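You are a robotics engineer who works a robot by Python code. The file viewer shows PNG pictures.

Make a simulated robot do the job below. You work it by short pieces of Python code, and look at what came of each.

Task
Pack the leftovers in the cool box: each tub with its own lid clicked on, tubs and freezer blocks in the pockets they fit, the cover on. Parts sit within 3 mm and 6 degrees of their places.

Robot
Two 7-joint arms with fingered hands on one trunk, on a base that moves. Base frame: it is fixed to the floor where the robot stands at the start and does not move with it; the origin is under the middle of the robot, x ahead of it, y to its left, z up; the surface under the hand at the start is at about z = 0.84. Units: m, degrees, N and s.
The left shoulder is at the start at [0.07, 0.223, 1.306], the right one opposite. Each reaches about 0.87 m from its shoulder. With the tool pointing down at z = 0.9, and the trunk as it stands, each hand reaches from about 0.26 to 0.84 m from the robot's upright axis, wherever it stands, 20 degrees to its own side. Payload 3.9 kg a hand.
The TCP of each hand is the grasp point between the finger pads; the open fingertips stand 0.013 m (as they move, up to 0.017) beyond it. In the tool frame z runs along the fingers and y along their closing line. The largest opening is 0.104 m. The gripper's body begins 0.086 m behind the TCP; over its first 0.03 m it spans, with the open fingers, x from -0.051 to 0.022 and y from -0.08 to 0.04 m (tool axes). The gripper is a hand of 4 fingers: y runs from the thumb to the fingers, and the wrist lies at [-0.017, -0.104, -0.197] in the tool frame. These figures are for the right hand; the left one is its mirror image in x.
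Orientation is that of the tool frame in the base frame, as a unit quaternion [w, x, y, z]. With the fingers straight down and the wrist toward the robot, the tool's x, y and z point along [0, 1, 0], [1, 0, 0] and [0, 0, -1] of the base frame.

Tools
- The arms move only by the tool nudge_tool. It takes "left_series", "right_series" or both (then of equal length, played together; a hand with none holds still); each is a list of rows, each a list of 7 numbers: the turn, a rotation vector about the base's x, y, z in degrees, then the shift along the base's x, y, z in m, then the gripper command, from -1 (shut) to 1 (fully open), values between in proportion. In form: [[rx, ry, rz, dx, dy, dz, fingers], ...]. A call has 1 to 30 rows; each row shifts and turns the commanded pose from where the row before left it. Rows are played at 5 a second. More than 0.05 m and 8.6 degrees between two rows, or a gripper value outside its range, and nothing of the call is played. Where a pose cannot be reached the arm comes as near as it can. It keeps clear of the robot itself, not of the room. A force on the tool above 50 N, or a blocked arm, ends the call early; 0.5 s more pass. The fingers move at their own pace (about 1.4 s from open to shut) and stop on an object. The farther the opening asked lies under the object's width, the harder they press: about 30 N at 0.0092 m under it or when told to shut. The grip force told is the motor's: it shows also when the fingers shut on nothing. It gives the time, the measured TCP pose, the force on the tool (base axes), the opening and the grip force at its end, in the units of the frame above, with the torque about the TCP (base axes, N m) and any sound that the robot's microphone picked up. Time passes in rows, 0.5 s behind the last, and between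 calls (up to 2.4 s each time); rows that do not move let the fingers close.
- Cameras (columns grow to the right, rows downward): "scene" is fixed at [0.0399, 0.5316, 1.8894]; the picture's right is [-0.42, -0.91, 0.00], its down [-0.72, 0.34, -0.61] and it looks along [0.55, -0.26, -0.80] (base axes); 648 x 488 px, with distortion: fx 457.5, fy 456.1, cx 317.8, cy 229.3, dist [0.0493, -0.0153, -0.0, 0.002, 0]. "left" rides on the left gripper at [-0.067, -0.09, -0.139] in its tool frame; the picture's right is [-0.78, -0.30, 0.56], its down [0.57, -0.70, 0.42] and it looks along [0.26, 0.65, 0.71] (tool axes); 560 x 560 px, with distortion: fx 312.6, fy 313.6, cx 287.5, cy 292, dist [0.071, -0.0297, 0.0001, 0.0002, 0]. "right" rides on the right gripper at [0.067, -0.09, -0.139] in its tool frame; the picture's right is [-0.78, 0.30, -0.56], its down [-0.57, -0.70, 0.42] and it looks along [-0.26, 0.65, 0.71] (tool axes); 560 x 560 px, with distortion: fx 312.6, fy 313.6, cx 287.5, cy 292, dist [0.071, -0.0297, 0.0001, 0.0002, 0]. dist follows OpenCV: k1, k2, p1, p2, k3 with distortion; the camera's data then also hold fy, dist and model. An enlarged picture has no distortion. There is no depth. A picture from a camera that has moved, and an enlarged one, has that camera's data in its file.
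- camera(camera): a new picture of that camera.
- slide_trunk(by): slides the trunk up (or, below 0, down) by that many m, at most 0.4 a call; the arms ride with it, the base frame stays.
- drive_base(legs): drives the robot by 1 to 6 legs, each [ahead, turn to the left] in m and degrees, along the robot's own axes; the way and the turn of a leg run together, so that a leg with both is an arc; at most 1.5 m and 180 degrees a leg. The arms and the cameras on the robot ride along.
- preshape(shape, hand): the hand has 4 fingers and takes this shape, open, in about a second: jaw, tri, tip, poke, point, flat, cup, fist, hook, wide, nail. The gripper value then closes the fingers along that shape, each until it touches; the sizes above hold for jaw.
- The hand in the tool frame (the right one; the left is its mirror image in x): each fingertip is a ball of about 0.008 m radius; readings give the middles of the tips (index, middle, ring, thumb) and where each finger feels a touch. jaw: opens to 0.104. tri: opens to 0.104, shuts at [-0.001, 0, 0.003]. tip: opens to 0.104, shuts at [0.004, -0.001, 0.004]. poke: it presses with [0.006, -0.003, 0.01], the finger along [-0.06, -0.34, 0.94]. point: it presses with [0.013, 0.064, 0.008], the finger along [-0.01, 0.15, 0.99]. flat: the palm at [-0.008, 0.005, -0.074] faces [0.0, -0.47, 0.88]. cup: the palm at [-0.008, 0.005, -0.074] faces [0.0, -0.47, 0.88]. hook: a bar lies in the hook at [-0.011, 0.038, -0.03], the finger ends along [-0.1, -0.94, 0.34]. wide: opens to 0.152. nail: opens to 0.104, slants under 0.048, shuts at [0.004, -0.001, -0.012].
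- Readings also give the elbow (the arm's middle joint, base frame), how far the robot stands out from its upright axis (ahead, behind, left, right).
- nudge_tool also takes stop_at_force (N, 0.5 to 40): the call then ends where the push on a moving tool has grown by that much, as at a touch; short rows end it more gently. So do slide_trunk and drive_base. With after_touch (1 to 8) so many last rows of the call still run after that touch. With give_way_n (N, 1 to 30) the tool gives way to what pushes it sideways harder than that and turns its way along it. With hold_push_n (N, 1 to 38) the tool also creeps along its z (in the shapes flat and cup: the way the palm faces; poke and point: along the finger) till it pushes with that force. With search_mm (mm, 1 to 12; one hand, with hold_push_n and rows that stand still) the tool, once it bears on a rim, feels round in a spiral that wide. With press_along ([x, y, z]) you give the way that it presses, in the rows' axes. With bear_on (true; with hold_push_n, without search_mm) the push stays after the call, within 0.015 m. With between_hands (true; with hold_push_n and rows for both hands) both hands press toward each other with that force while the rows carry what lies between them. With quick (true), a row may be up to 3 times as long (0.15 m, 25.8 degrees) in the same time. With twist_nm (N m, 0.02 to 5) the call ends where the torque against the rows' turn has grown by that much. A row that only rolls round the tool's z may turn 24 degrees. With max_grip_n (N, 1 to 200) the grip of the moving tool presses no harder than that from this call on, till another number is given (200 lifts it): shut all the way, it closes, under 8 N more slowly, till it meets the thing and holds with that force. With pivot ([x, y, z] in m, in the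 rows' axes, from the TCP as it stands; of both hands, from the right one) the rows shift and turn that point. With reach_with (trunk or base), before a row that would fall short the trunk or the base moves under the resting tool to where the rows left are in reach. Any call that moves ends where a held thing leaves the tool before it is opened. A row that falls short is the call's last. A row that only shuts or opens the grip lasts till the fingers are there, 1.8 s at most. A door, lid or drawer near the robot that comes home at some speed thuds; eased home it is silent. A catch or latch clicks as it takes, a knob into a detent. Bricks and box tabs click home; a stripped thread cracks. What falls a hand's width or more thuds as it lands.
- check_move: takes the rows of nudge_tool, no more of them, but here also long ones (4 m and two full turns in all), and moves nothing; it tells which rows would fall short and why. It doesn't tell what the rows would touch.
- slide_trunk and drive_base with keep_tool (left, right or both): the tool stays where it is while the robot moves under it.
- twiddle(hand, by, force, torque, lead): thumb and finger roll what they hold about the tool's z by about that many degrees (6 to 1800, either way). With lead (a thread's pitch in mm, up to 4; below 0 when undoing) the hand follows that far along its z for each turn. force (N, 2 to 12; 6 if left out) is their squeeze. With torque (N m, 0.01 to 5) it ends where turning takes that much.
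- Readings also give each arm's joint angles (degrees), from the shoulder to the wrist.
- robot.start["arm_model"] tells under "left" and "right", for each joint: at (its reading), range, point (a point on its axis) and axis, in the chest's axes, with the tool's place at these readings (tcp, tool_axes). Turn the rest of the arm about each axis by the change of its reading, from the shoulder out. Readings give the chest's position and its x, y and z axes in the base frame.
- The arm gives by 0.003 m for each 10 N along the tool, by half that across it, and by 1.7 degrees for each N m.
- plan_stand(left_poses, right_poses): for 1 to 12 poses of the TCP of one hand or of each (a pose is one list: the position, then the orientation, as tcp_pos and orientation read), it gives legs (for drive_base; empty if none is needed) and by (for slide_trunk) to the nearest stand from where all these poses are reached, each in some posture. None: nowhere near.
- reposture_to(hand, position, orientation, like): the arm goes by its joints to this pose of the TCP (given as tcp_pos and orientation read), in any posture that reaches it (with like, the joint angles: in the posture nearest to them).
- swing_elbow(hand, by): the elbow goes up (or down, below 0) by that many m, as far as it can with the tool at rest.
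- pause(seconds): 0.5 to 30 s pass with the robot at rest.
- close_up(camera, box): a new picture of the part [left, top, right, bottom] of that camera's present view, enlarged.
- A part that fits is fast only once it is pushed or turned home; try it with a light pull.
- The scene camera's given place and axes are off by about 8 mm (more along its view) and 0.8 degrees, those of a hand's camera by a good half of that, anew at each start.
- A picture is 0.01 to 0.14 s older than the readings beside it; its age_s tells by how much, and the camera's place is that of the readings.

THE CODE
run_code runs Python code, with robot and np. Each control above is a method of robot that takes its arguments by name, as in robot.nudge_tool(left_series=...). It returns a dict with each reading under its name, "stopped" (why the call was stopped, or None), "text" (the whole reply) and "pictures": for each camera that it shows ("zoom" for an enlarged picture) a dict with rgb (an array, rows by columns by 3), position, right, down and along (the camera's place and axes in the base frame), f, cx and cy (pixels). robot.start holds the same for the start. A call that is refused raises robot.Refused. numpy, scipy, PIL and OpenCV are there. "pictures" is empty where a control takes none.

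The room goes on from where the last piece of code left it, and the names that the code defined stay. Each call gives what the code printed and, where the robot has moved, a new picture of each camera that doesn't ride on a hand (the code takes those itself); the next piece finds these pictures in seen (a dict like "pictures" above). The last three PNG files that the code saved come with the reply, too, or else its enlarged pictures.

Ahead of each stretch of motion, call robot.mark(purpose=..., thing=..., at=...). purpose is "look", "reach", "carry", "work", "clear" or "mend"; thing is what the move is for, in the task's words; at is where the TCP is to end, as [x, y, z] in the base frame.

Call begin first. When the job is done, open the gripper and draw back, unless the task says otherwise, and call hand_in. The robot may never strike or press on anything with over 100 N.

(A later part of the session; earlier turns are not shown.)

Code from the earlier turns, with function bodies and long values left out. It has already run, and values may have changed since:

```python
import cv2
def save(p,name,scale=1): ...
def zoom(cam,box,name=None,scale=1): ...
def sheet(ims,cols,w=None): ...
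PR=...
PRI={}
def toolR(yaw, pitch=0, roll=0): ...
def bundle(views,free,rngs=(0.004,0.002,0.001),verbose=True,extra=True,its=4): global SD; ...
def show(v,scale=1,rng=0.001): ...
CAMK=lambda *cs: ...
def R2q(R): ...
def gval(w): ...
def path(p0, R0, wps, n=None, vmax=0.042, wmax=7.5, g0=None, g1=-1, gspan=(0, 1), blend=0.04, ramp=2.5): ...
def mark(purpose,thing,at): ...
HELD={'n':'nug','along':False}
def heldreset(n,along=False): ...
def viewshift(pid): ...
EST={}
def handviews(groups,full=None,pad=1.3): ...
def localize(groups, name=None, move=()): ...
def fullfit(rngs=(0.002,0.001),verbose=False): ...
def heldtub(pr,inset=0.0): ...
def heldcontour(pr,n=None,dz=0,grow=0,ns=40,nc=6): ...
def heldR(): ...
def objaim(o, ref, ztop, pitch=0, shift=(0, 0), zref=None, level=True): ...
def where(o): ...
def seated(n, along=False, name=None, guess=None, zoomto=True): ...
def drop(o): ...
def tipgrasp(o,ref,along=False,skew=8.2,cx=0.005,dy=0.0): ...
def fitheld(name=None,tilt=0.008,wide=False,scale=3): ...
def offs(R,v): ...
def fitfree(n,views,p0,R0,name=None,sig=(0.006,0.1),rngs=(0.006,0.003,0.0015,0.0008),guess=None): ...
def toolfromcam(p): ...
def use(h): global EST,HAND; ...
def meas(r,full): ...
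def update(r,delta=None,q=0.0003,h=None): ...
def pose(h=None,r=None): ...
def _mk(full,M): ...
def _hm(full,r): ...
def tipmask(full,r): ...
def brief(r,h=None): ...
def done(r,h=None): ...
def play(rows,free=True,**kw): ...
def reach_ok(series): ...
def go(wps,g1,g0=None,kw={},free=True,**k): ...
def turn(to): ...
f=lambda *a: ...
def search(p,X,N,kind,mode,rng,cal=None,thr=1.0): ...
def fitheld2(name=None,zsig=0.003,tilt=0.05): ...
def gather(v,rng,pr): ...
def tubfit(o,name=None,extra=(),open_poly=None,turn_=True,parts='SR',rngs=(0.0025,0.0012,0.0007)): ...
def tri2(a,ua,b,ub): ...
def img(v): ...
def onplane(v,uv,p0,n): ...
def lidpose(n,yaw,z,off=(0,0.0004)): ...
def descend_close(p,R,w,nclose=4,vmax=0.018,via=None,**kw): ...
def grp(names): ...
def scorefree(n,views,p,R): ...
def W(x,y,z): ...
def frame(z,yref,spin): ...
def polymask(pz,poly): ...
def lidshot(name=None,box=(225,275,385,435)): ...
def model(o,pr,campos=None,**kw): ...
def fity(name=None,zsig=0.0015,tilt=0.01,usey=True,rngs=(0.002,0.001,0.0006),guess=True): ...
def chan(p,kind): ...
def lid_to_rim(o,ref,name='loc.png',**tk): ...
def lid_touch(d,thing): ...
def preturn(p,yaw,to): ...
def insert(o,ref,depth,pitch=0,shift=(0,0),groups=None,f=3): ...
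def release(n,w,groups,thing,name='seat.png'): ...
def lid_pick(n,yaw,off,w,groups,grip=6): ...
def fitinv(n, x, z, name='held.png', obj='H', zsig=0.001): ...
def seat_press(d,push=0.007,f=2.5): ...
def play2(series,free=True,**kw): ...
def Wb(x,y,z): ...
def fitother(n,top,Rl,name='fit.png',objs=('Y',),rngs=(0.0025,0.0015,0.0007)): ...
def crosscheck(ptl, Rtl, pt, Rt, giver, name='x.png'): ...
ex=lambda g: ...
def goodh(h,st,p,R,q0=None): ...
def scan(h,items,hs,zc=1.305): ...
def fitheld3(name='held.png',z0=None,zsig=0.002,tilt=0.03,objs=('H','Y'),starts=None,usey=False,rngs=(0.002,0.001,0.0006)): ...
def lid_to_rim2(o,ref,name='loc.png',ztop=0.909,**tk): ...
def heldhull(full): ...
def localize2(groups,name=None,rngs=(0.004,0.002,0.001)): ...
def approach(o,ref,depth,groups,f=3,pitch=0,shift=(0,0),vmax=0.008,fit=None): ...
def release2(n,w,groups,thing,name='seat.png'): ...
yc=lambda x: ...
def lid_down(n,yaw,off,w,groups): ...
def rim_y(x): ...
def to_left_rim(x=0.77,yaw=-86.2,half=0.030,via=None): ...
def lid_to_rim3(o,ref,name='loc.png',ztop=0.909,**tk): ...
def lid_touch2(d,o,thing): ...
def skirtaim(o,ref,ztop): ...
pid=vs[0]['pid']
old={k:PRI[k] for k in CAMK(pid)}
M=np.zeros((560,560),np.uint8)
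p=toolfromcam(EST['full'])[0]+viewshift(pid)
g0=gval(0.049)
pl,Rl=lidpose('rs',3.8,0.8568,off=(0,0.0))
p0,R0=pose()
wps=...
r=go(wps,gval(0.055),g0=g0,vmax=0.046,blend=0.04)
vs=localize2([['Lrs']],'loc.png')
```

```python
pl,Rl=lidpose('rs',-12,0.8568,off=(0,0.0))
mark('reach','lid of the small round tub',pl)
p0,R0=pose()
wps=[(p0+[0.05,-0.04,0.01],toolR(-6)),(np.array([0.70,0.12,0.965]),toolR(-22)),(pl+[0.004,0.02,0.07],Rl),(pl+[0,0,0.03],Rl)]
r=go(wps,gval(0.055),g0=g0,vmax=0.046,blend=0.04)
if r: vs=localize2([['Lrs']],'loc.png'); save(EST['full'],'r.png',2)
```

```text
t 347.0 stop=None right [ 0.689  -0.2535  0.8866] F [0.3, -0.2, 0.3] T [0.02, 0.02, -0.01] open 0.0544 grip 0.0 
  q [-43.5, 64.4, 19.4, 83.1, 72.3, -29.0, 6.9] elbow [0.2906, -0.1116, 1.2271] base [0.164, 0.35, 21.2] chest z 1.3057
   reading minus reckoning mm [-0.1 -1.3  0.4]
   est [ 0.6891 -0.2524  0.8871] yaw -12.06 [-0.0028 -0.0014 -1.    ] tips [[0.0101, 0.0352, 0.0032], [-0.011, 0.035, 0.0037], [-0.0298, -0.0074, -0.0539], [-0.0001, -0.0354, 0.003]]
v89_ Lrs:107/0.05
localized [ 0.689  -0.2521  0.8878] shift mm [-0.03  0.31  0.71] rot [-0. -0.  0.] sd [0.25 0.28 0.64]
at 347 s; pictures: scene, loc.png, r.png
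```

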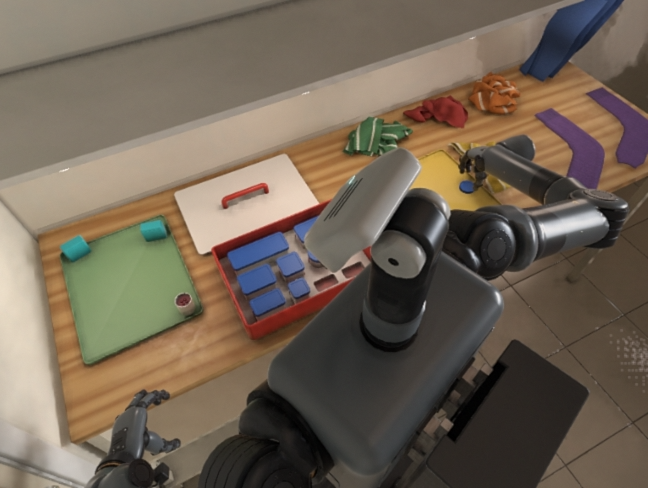

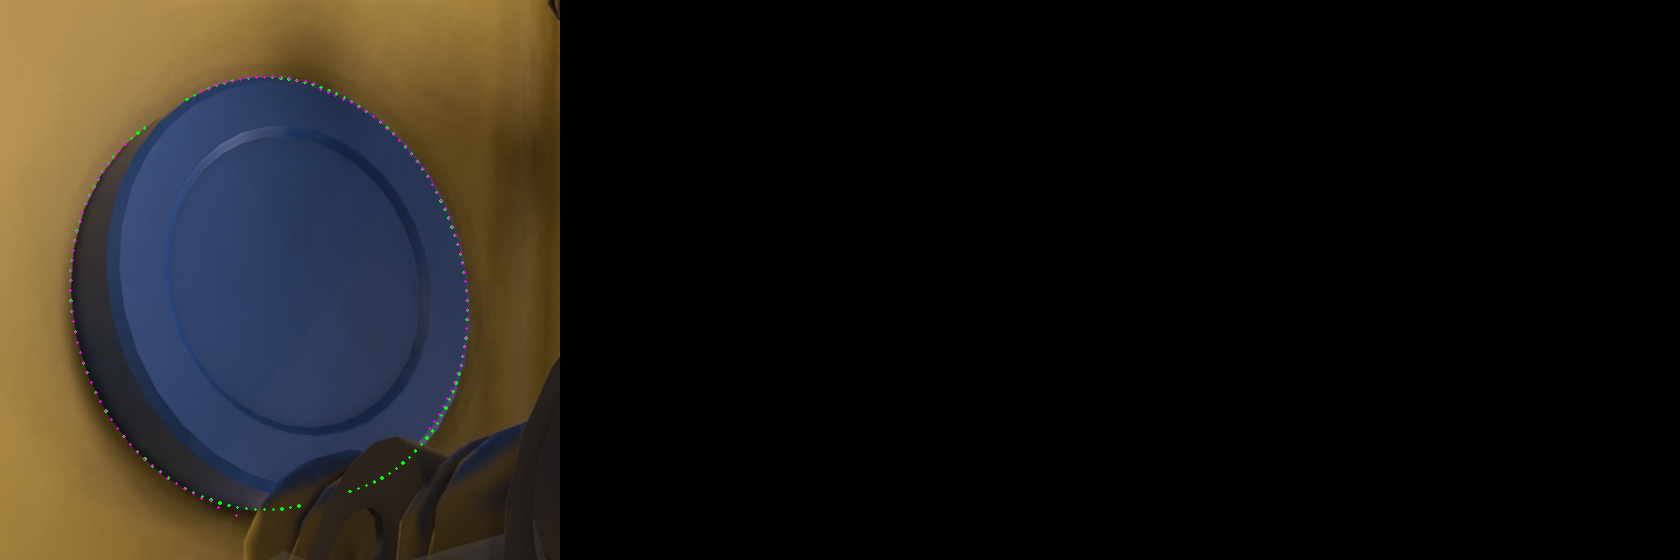

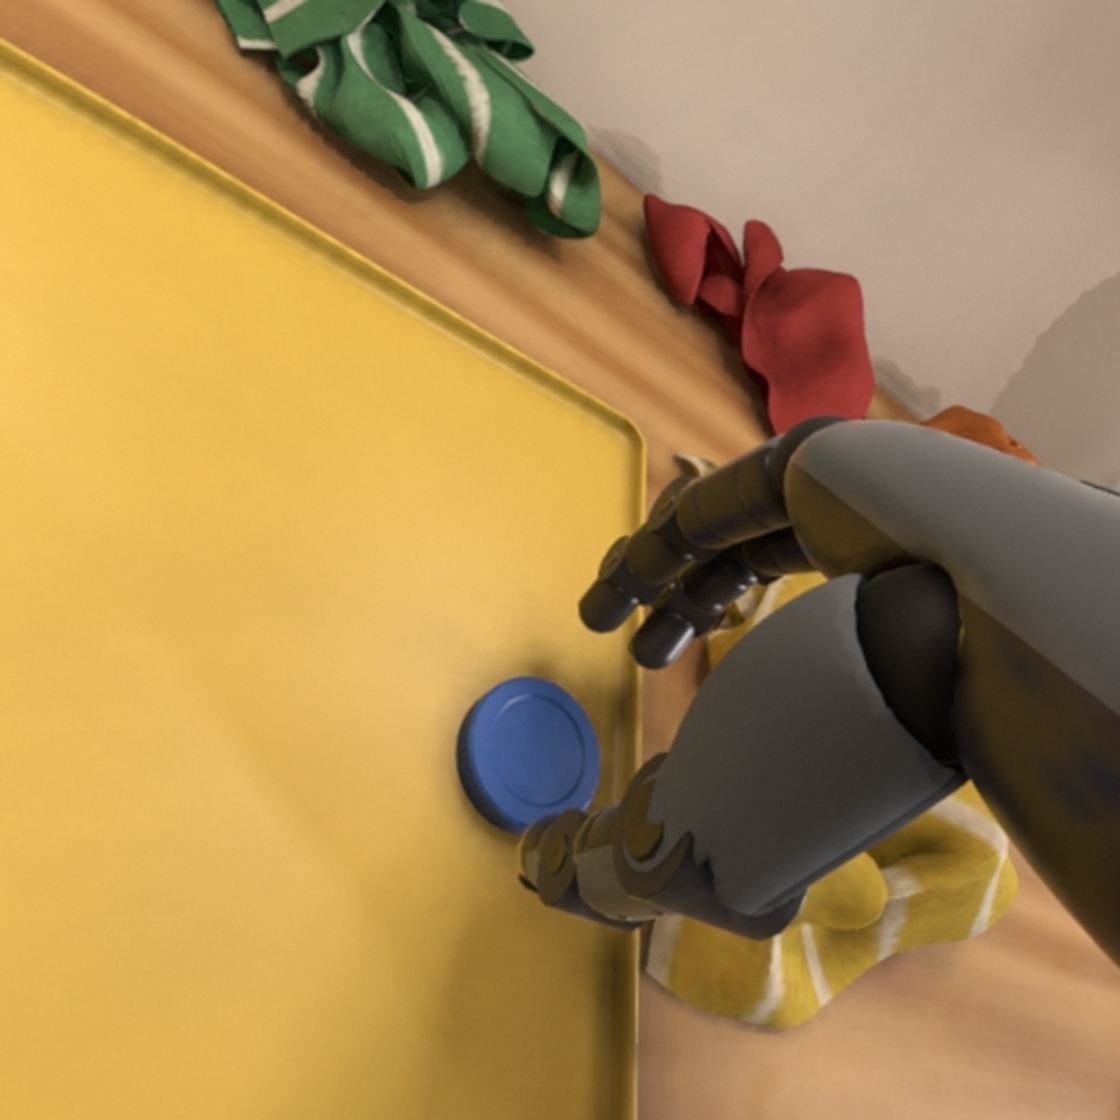

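```python
pl,Rl=lidpose('rs',-12,0.8565,off=(-0.0006,0.0003))
r=go([(pl+[0,0,0.014],Rl),(pl,Rl)],gval(0.055),vmax=0.009,blend=0.005,ramp=1.5,kw=dict(stop_at_force=3))
vs=localize2([['Lrs']]); d=pl-EST['p']; print((d*1000).round(1))
```

```text
t 348.6 stop=None right [ 0.6897 -0.2514  0.8561] F [0.9, 0.6, 1.6] T [-0.04, -0.02, 0.01] open 0.0544 grip 0.0 
  q [-38.6, 62.5, 14.8, 79.0, 71.4, -27.1, 5.0] elbow [0.2976, -0.1081, 1.2081] base [0.164, 0.35, 21.2] chest z 1.3057
   right_touch : [None, [-0.0106, 0.0335, 0.013], None, [0.0042, -0.0413, 0.0128]]
   reading minus reckoning mm [1.1 0.5 1.1]
   est [ 0.6894 -0.2503  0.8569] yaw -11.92 [-0.002  -0.0015 -1.    ] tips [[0.0101, 0.0352, 0.0032], [-0.011, 0.035, 0.0037], [-0.0298, -0.0074, -0.0539], [-0.0001, -0.0354, 0.003]]
v90_ Lrs:88/0.04
localized [ 0.6899 -0.251   0.8575] shift mm [ 0.52 -0.65  0.58] rot [-0. -0.  0.] sd [0.23 0.25 0.76]
[-0.9  0.4 -1. ]
at 349 s; pictures: scene, 1064_zoom.png
```

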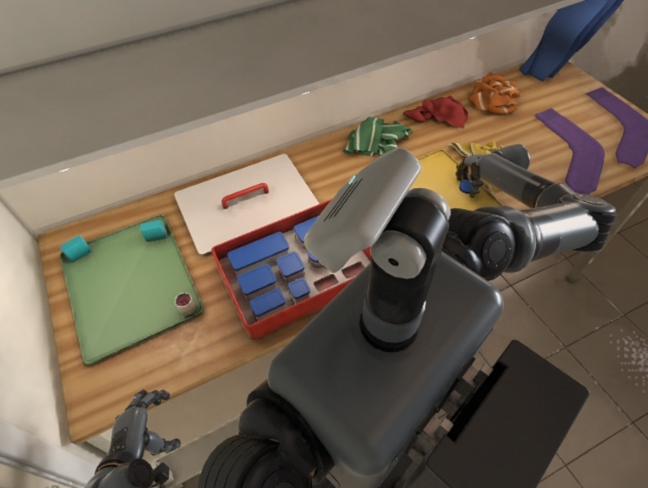

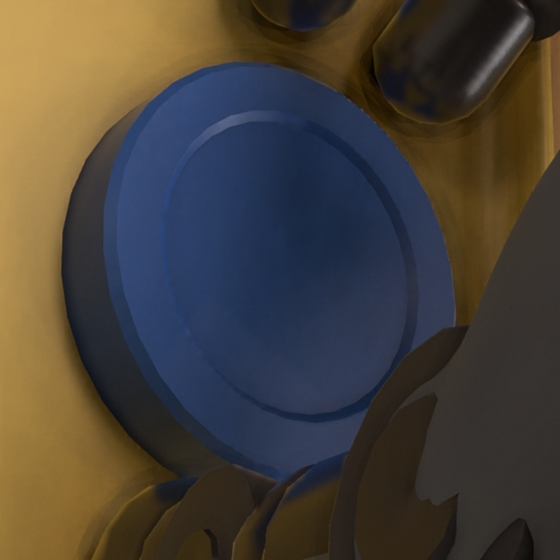

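```python
r=play([[0,0,0,0,0,0,-1]]*4,max_grip_n=6)
heldreset('rs'); HELD.update(tub=False,z=0.0025); PR['H.z']=0.0025
fity('held.png'); EST['p'][2]=0.8568
rows,pr_=to_left_rim(yaw=-76,half=0.024,via=[0.002,0.012,0]); print(reach_ok({'right':rows}))
```

```text
t 349.9 stop=None right [ 0.6893 -0.2516  0.8566] F [0.4, 0.4, 3.4] T [0.0, -0.07, -0.04] open 0.0395 grip 6.0 
  q [-38.7, 62.5, 14.8, 79.0, 71.3, -27.1, 5.1] elbow [0.2976, -0.1081, 1.2081] base [0.164, 0.35, 21.2] chest z 1.3056
   right_mean force : [-0.19, 0.19, 2.09]
   right_touch : [[0.0102, 0.0241, 0.0075], [-0.0087, 0.0209, 0.0042], None, [0.0001, -0.0239, 0.0041]]
   reading minus reckoning mm [-0.3  0.9  0.5]
   est [ 0.6898 -0.2507  0.8576] yaw -11.99 [-0.0018 -0.001  -1.    ] tips [[0.0096, 0.0275, 0.0038], [-0.0109, 0.027, 0.0037], [-0.0299, -0.0062, -0.057], [0.0006, -0.03, 0.0029]]
right Y:82/0.04
tips middle y -1.37  H.x=-0.34(0.20) H.y=-0.94(0.34) H.z=2.57(0.53) H.a=0.00(0.01) H.rx=0.28(0.51) H.ry=0.25(0.47)
13 [[-0.2507, 0.8568], [-0.2404, 0.8596], [-0.2207, 0.8604], [-0.1957, 0.8604], [-0.1707, 0.8605], [-0.1457, 0.8606], [-0.1207, 0.8607], [-0.0957, 0.8608], [-0.0707, 0.8608], [-0.0457, 0.8609], [-0.0187, 0.862], [0.0257, 0.87], [0.0598, 0.8695], [0.071, 0.8675]]
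True
at 350 s; pictures: scene, held.png
```

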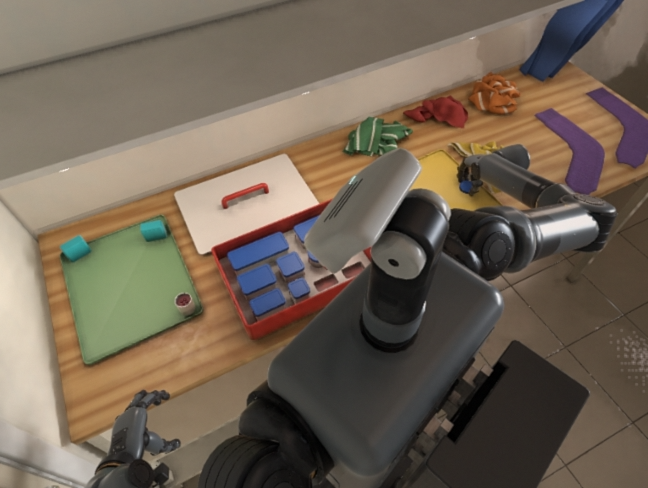

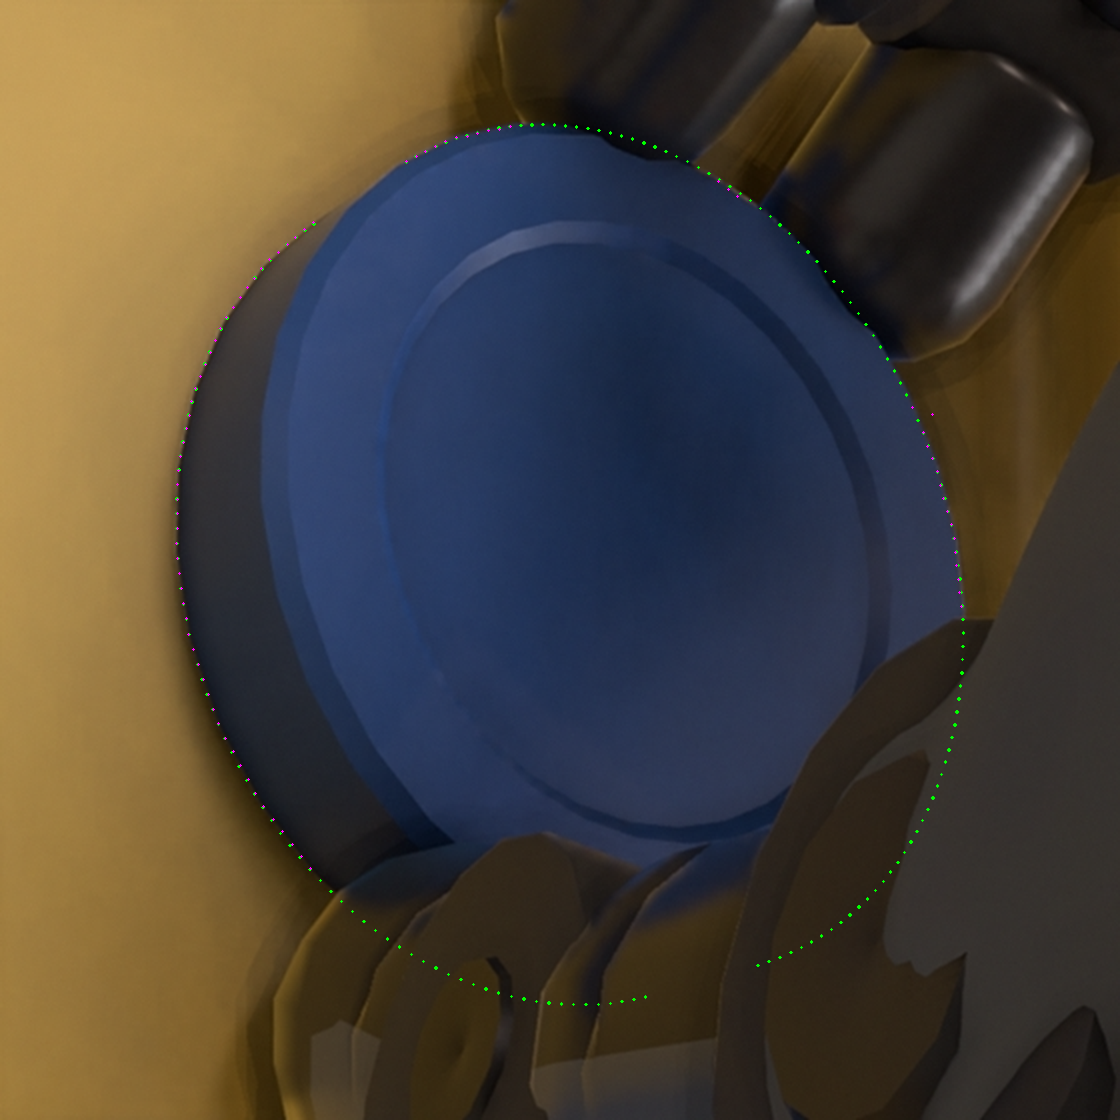

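```python
rows[0][5]+=0.0015; rows[-2][5]-=0.0007
mark('carry','lid of the small round tub',objaim('Trs',30,0.899,zref=PR['zt'],level=False)[0])
r=play(rows,free=False); v=fitheld3(zsig=0.001,tilt=0.04,objs=('H',)); print(pr_-EST['p'])
```

```text
t 353.0 stop=None right [0.7696 0.0705 0.8684] F [0.0, -0.7, -0.1] T [0.0, 0.01, -0.03] open 0.0391 grip 6.4 
  q [2.1, 24.9, -3.9, 91.7, -11.6, -99.0, 98.8] elbow [0.3957, 0.0727, 1.0459] base [0.164, 0.35, 21.2] chest z 1.3037
   right_touch : [[0.0071, 0.021, 0.0035], [-0.0092, 0.0197, 0.0049], None, [-0.0018, -0.0232, 0.0028]]
   est [0.77   0.0714 0.8692] yaw -76.07 [ 0.0002 -0.0027 -1.    ] tips [[0.0089, 0.0256, 0.0034], [-0.0105, 0.0265, 0.0038], [-0.0298, -0.0043, -0.0652], [0.0006, -0.03, 0.0029]]
held (matched 54 mm): H.x=-0.60(0.31) H.y=-1.33(0.55) H.z=2.78(0.87) H.a=-0.00(0.01) H.rx=0.66(1.31) H.ry=1.17(1.06)
[ 0.0005 -0.0004 -0.0017]
at 353 s; pictures: scene, held.png
```

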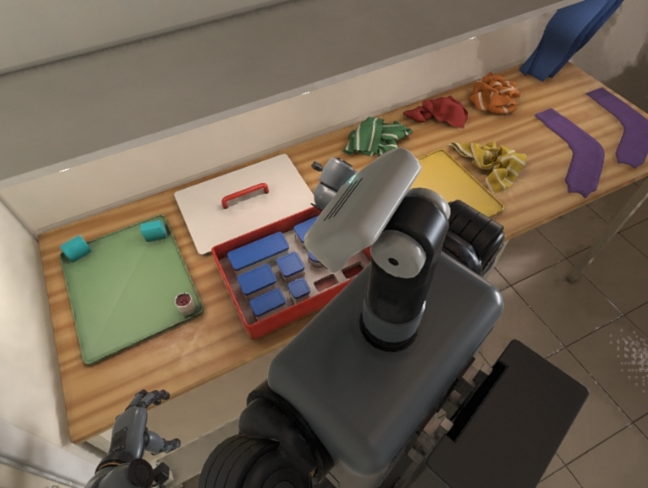

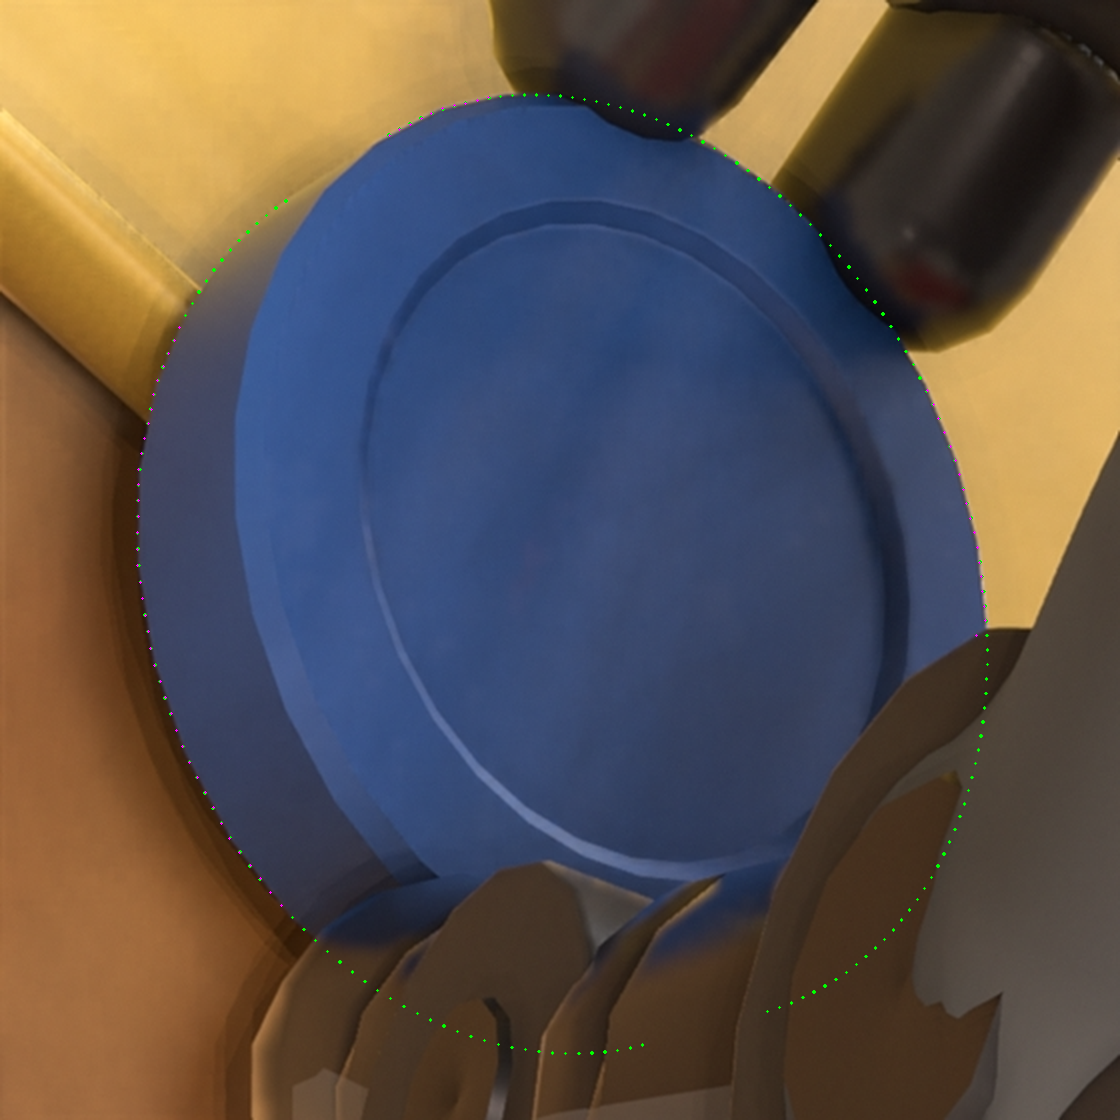

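```python
r=seat_press(np.array([0.0005,-0.0004,0]),push=0.0058)
z0=EST['p'][2]-0.8619; print('expected depth',z0)
PR.update({'H.x':0.0,'H.y':-0.001,'H.z':z0,'H.a':0,'H.rx':0,'H.ry':0}); HELD['z']=z0
v=fitheld3(zsig=0.0015,tilt=0.06,objs=('H',),rngs=(0.003,0.0015,0.0007))
```

```text
t 355.4 stop=None right [0.7715 0.0714 0.8607] F [-0.6, 0.6, 5.6] T [-0.01, 0.02, 0.02] open 0.0392 grip 6.0 
  q [2.3, 25.6, -4.9, 90.1, -10.8, -97.8, 100.1] elbow [0.3976, 0.0703, 1.0451] base [0.164, 0.35, 21.2] chest z 1.3049
   right_touch : [[0.007, 0.02, 0.0019], [-0.0097, 0.0203, 0.0028], None, [0.0002, -0.0239, 0.0023]]
   a touch in row 5; it went on from row 7 : 
   est [0.7711 0.0725 0.8609] yaw -75.91 [-0.0001 -0.0029 -1.    ] tips [[0.0088, 0.0258, 0.0026], [-0.0117, 0.0261, 0.0029], [-0.0298, -0.0043, -0.0652], [0.0007, -0.0306, 0.0027]]
expected depth -0.0009969953505699625
held (matched 47 mm): H.x=-1.16(0.45) H.y=-1.07(0.79) H.z=-0.95(1.24) H.a=-0.00(0.01) H.rx=0.15(1.80) H.ry=-0.20(1.38)
at 355 s; pictures: scene, held.png
```

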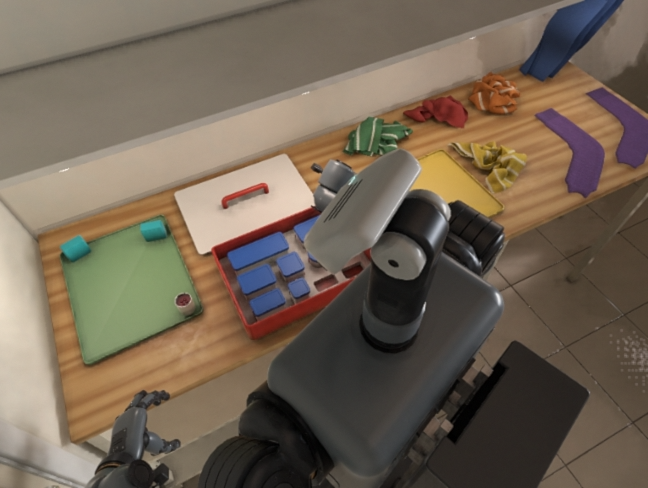

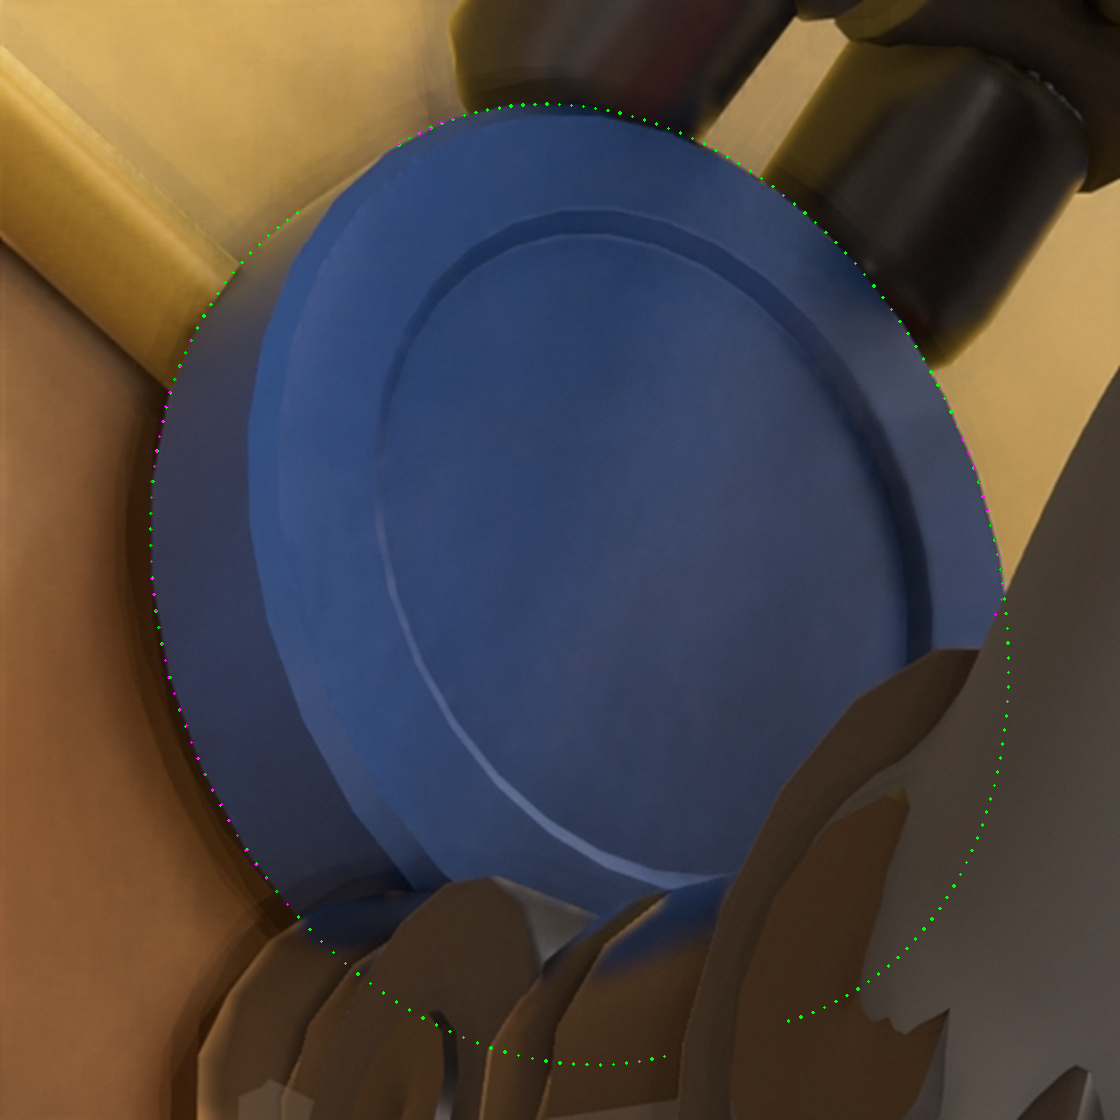

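```python
PR.update({'H.x':-0.001,'H.y':-0.001,'H.z':-0.001,'H.a':0,'H.rx':0,'H.ry':0}); HELD['z']=-0.001
p,R=objaim('Trs',0,0.938,zref=PR['zt'],level=False); p0,R0=pose()
wps=[(p0+[0,0,0.04],R0),(p0+[-0.003,0.008,0.10],toolR(-70)),(np.array([0.72,0.35,0.965]),toolR(-30)),(p+[0.004,-0.035,0.025],toolR(-2)),(p,R)]
rows,pts=path(p0-[0,0,0.0042],R0,wps,g1=-1,vmax=0.046,blend=0.03); rows=[[0,0,0,0,0,-0.002,-1],[0,0,0,0,0,0,-1]]+rows; print(len(rows),pts[:7].round(3))
if reach_ok({'right':rows}):
    r=play(rows,free=False)
    v=fitheld3(zsig=0.001,tilt=0.06,objs=('H',))
    vs=tubfit('Trs','loc.png',parts='SRU',rngs=(0.005,0.0025,0.0012,0.0007)); save(EST['full'],'r.png',2)
```

```text
19 [[0.771 0.073 0.857]
 [0.771 0.073 0.866]
 [0.771 0.073 0.893]
 [0.769 0.077 0.937]
 [0.764 0.101 0.961]
 [0.756 0.147 0.962]
 [0.748 0.192 0.963]]
t 359.5 stop=None right [0.663  0.6174 0.9378] F [-0.6, 0.7, 0.4] T [0.04, 0.0, 0.02] open 0.0382 grip 6.1 
  q [34.5, -0.2, -52.9, 80.0, -9.4, -93.3, 80.8] elbow [0.4652, 0.2736, 1.0724] base [0.164, 0.35, 21.2] chest z 1.3055
   right_touch : [[0.0072, 0.02, 0.0029], [-0.01, 0.0208, 0.0024], None, [-0.0007, -0.0247, 0.0013]]
   est [0.6636 0.6195 0.9385] yaw -0.06 [ 0.0036 -0.0033 -1.    ] tips [[0.0092, 0.0253, 0.0046], [-0.0108, 0.026, 0.0036], [-0.0298, -0.0043, -0.0652], [0.0005, -0.03, 0.0027]]
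held (matched 51 mm): H.x=-1.44(0.34) H.y=-0.60(0.60) H.z=-0.96(0.90) H.a=-0.00(0.01) H.rx=-0.15(1.51) H.ry=1.70(1.15)
v91_ Srs:7/0.11 Rrs:52/0.04 Urs:56/0.05
localized [0.6637 0.6199 0.9377] shift mm [ 0.06  0.38 -0.85] rot [-0. -0.  0.] sd [0.31 0.37 0.97] turn 0.00
at 360 s; pictures: scene, held.png, loc.png, r.png
```

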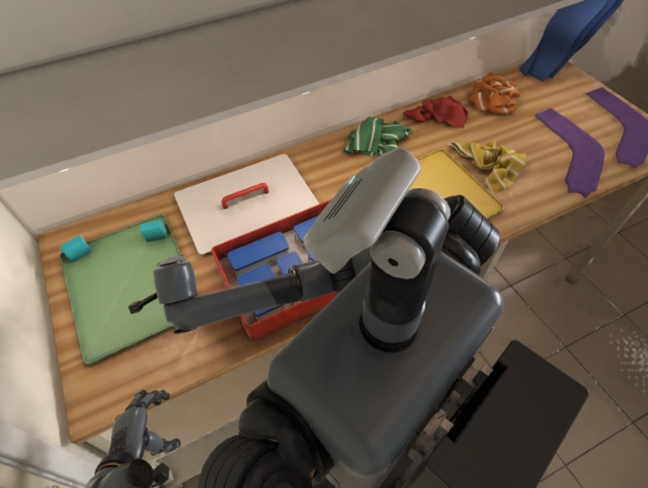

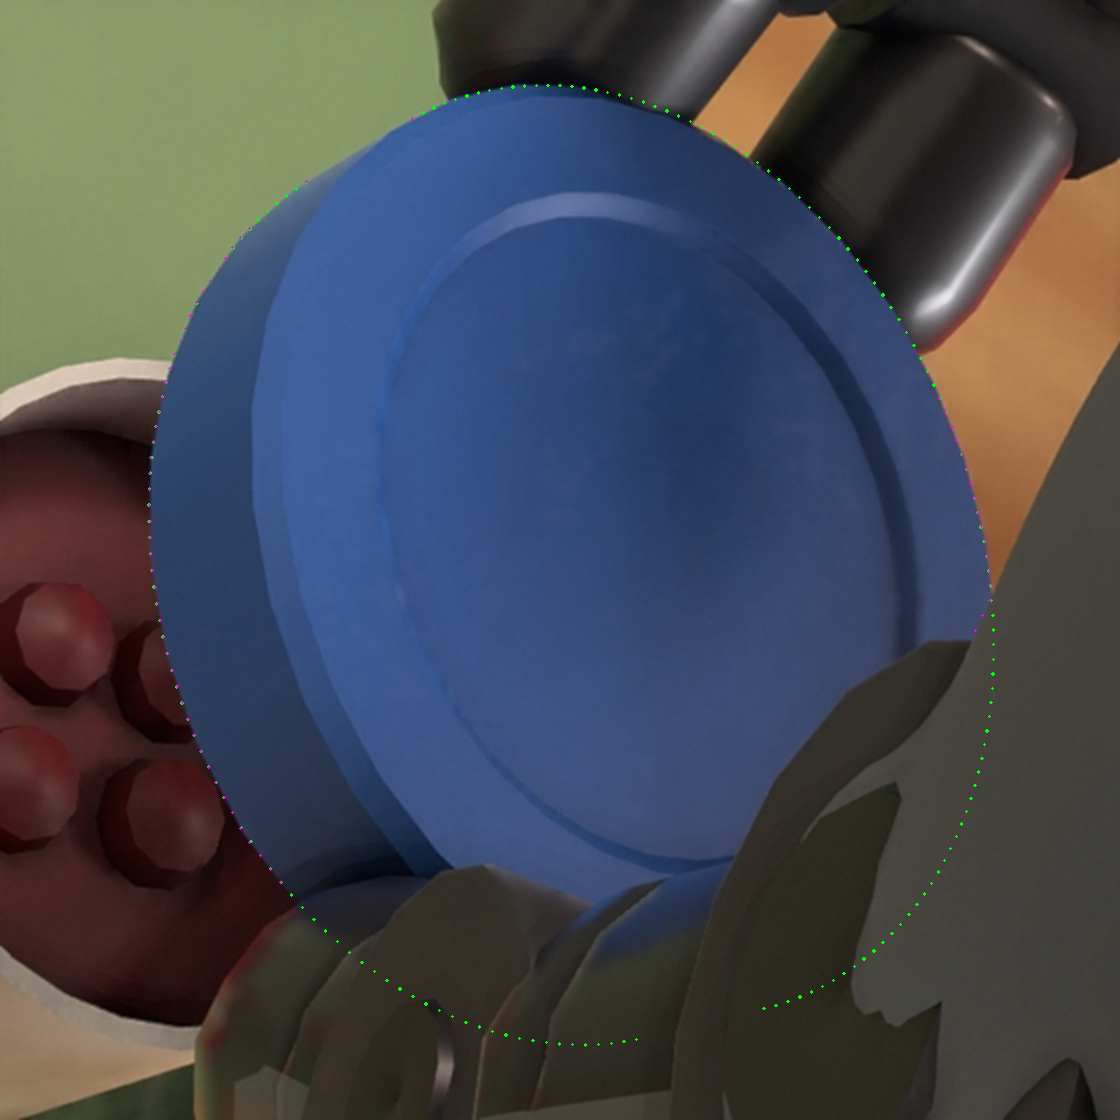

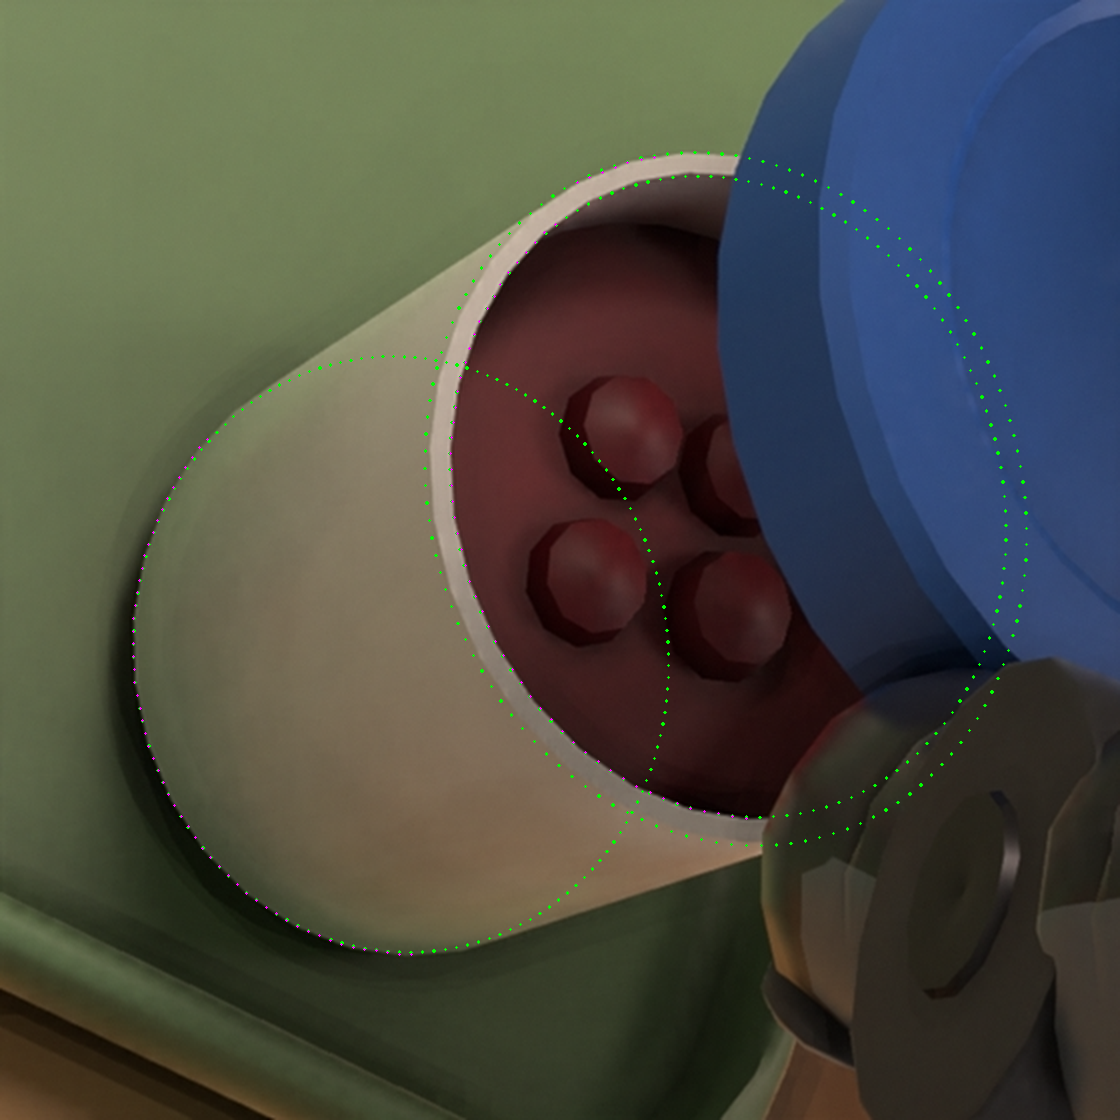

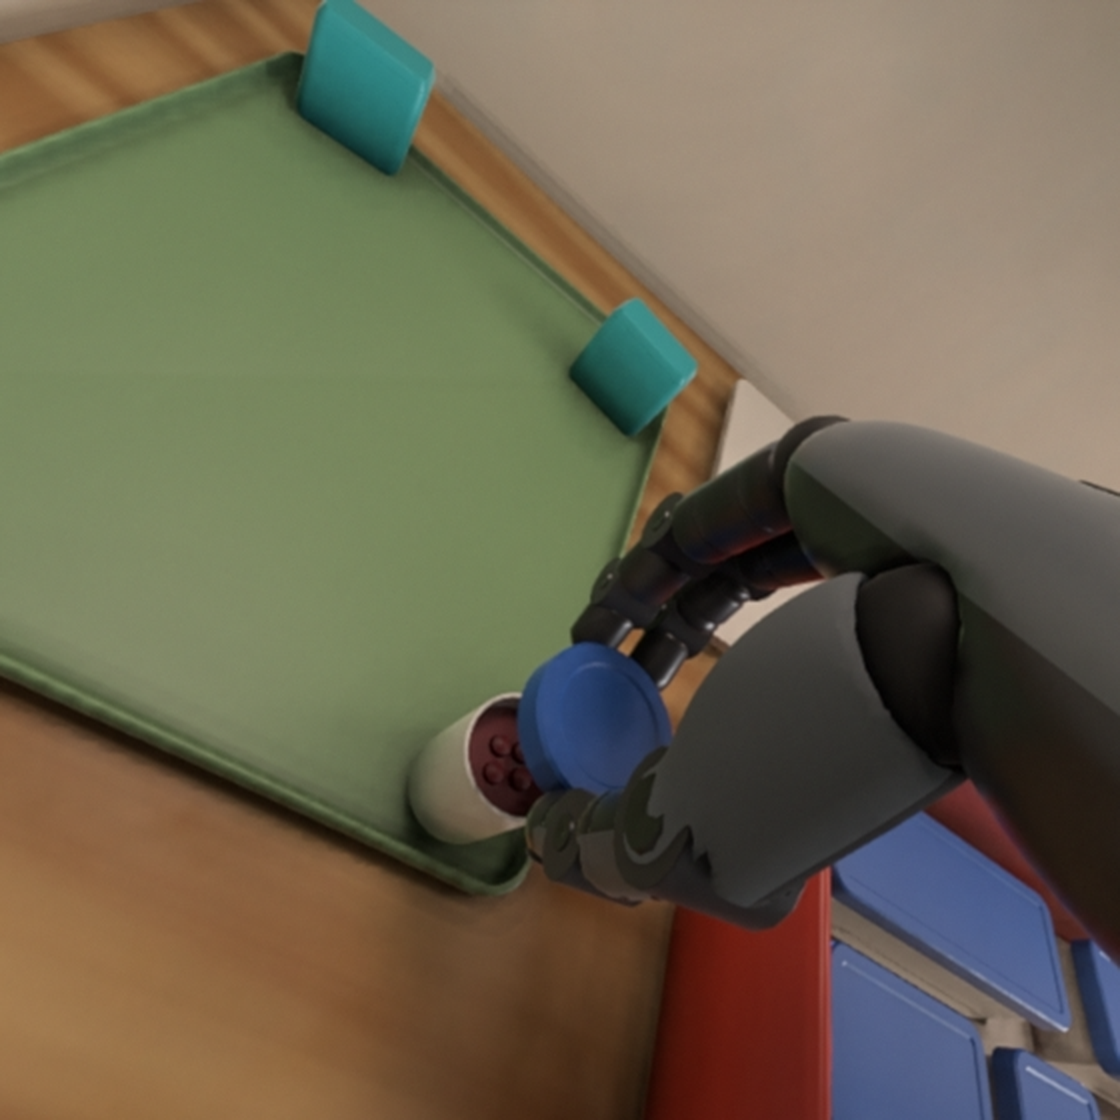

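```python
K2Z=dict(p=zoom('right',[135,0,230,95]),pid=vs[0]['pid']); K1Z=dict(p=zoom('right',[270,135,365,230]),pid=vs[0]['pid'])
HELD['z']=-0.0015; v=fitheld3(zsig=0.0004,tilt=0.03,objs=('H',),name=None)
d=lid_to_rim3('Trs',0)
```

```text
held (matched 50 mm): H.x=-1.26(0.18) H.y=-0.90(0.30) H.z=-1.44(0.39) H.a=-0.00(0.01) H.rx=0.59(1.12) H.ry=1.47(0.91)
t 360.8 stop=None right [0.6644 0.6229 0.9051] F [-0.1, 0.7, 0.5] T [0.01, 0.02, 0.0] open 0.0382 grip 6.0 
  q [33.8, -0.9, -53.9, 75.2, -9.7, -88.7, 82.7] elbow [0.4596, 0.2761, 1.0738] base [0.164, 0.35, 21.2] chest z 1.3055
   right_touch : [[0.0073, 0.0197, 0.0026], [-0.0101, 0.0211, 0.0031], None, [-0.0002, -0.0226, 0.0021]]
   reading minus reckoning mm [ 0.4  1.6 -1. ]
   est [0.6649 0.6232 0.9072] yaw -0.04 [-0.0045  0.0026 -1.    ] tips [[0.0092, 0.0253, 0.0046], [-0.0108, 0.026, 0.0036], [-0.0298, -0.0043, -0.0652], [-0.0002, -0.0304, 0.0033]]
v92_ Urs:57/0.06
localized [0.6649 0.6237 0.9068] shift mm [ 0.06  0.44 -0.45] rot [-0.  0. -0.] sd [0.37 0.52 1.33] turn 0.00
held (matched 51 mm): H.x=-1.79(0.18) H.y=-0.72(0.29) H.z=-1.44(0.39) H.a=0.00(0.01) H.rx=0.78(1.09) H.ry=1.62(0.91)
to go mm [-0.38 -0.5   0.8 ] [-0.15 -0.26  0.04]
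at 361 s; pictures: scene, loc.png, held.png
```

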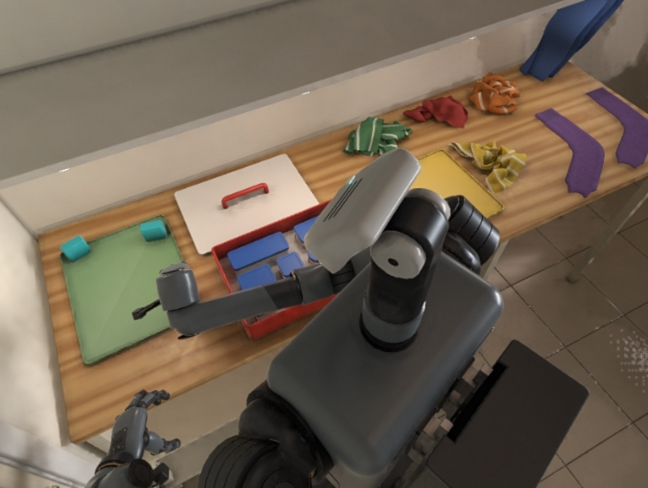

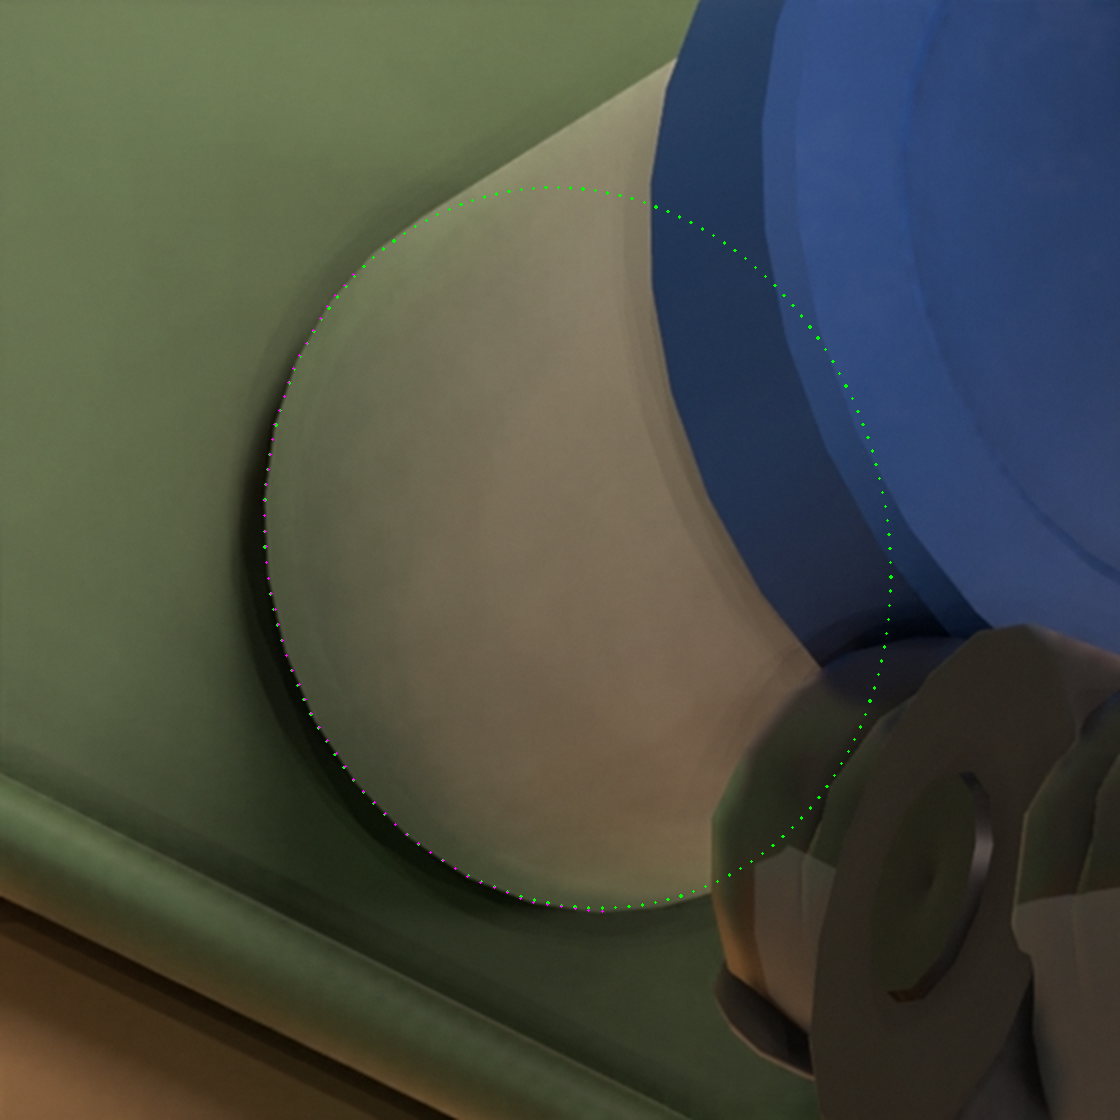

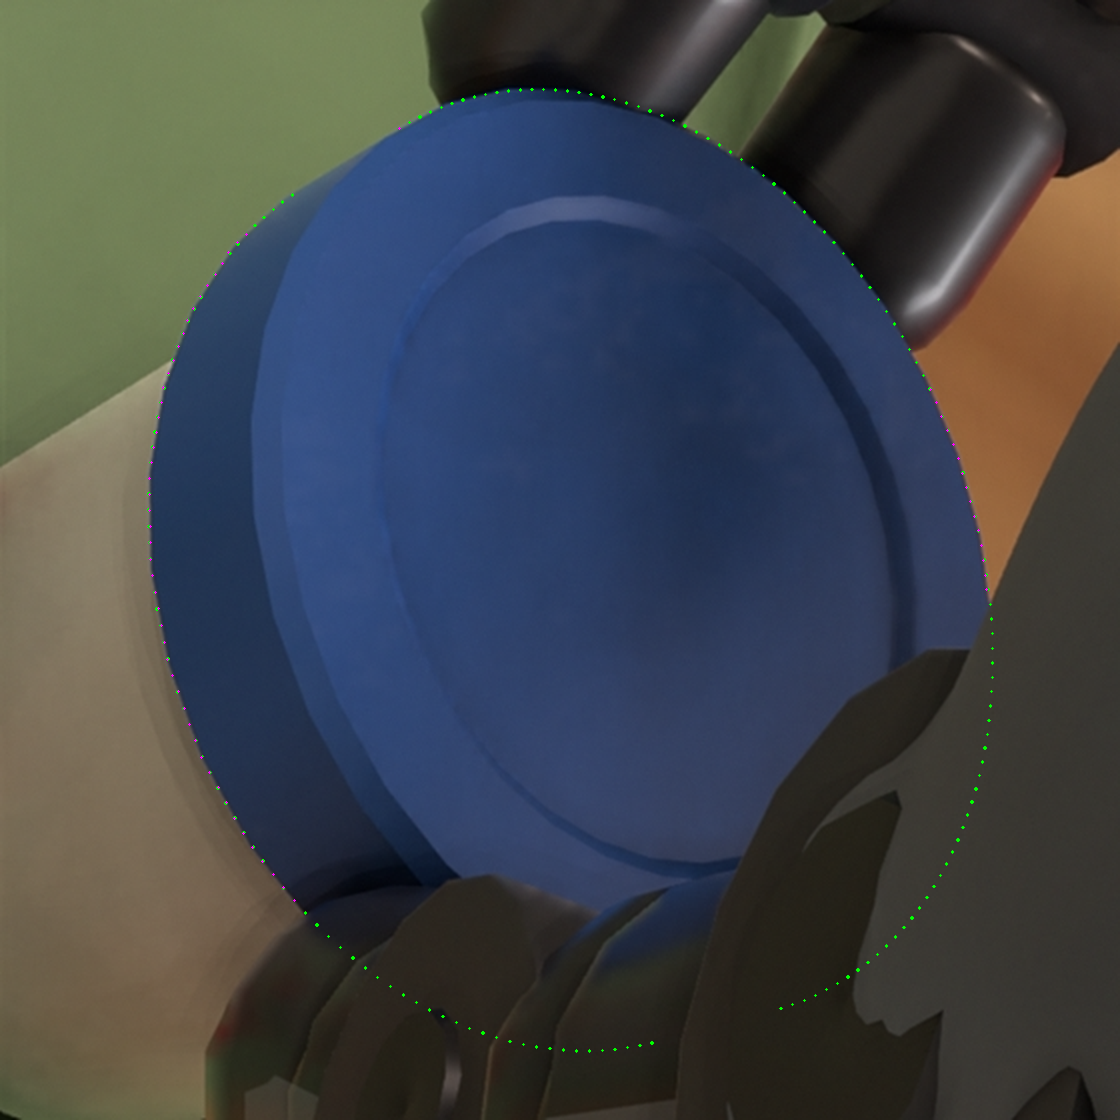

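```python
r=lid_touch2(d,'Trs','lid of the small round tub')
```

```text
t 362.1 stop=stopped in row 4 (right hand): the force on the tool changed by as much as was asked; the commanded pose now lies on the row's line, as far along as the tool got right [0.6623 0.6223 0.9013] F [0.2, 0.4, 0.4] T [0.03, -0.03, 0.01] open 0.0381 grip 6.4 
  q [33.6, -1.1, -54.2, 74.7, -10.0, -88.3, 83.1] elbow [0.458, 0.2757, 1.0735] base [0.164, 0.35, 21.2] chest z 1.3054
   right_touch : [[0.0071, 0.0193, 0.0035], [-0.0102, 0.0199, 0.0047], None, [-0.001, -0.0239, 0.0021]]
   est [0.6627 0.6236 0.9027] yaw -0.03 [-0.0041  0.004  -1.    ] tips [[0.0092, 0.0253, 0.0046], [-0.0108, 0.026, 0.0036], [-0.0298, -0.0043, -0.0652], [-0.0009, -0.0295, 0.003]]
held (matched 52 mm): H.x=-1.63(0.20) H.y=-0.72(0.33) H.z=-1.53(0.48) H.a=-0.00(0.01) H.rx=-0.32(1.10) H.ry=-0.02(0.93)
v93_ Urs:58/0.05
localized [0.6634 0.6239 0.9025] shift mm [ 0.62  0.28 -0.21] rot [-0.  0. -0.] sd [0.36 0.51 1.32] turn 0.00
lid top [0.6626 0.6223 0.904 ] [0.6638 0.6214] None
at 362 s; pictures: scene, held.png
```

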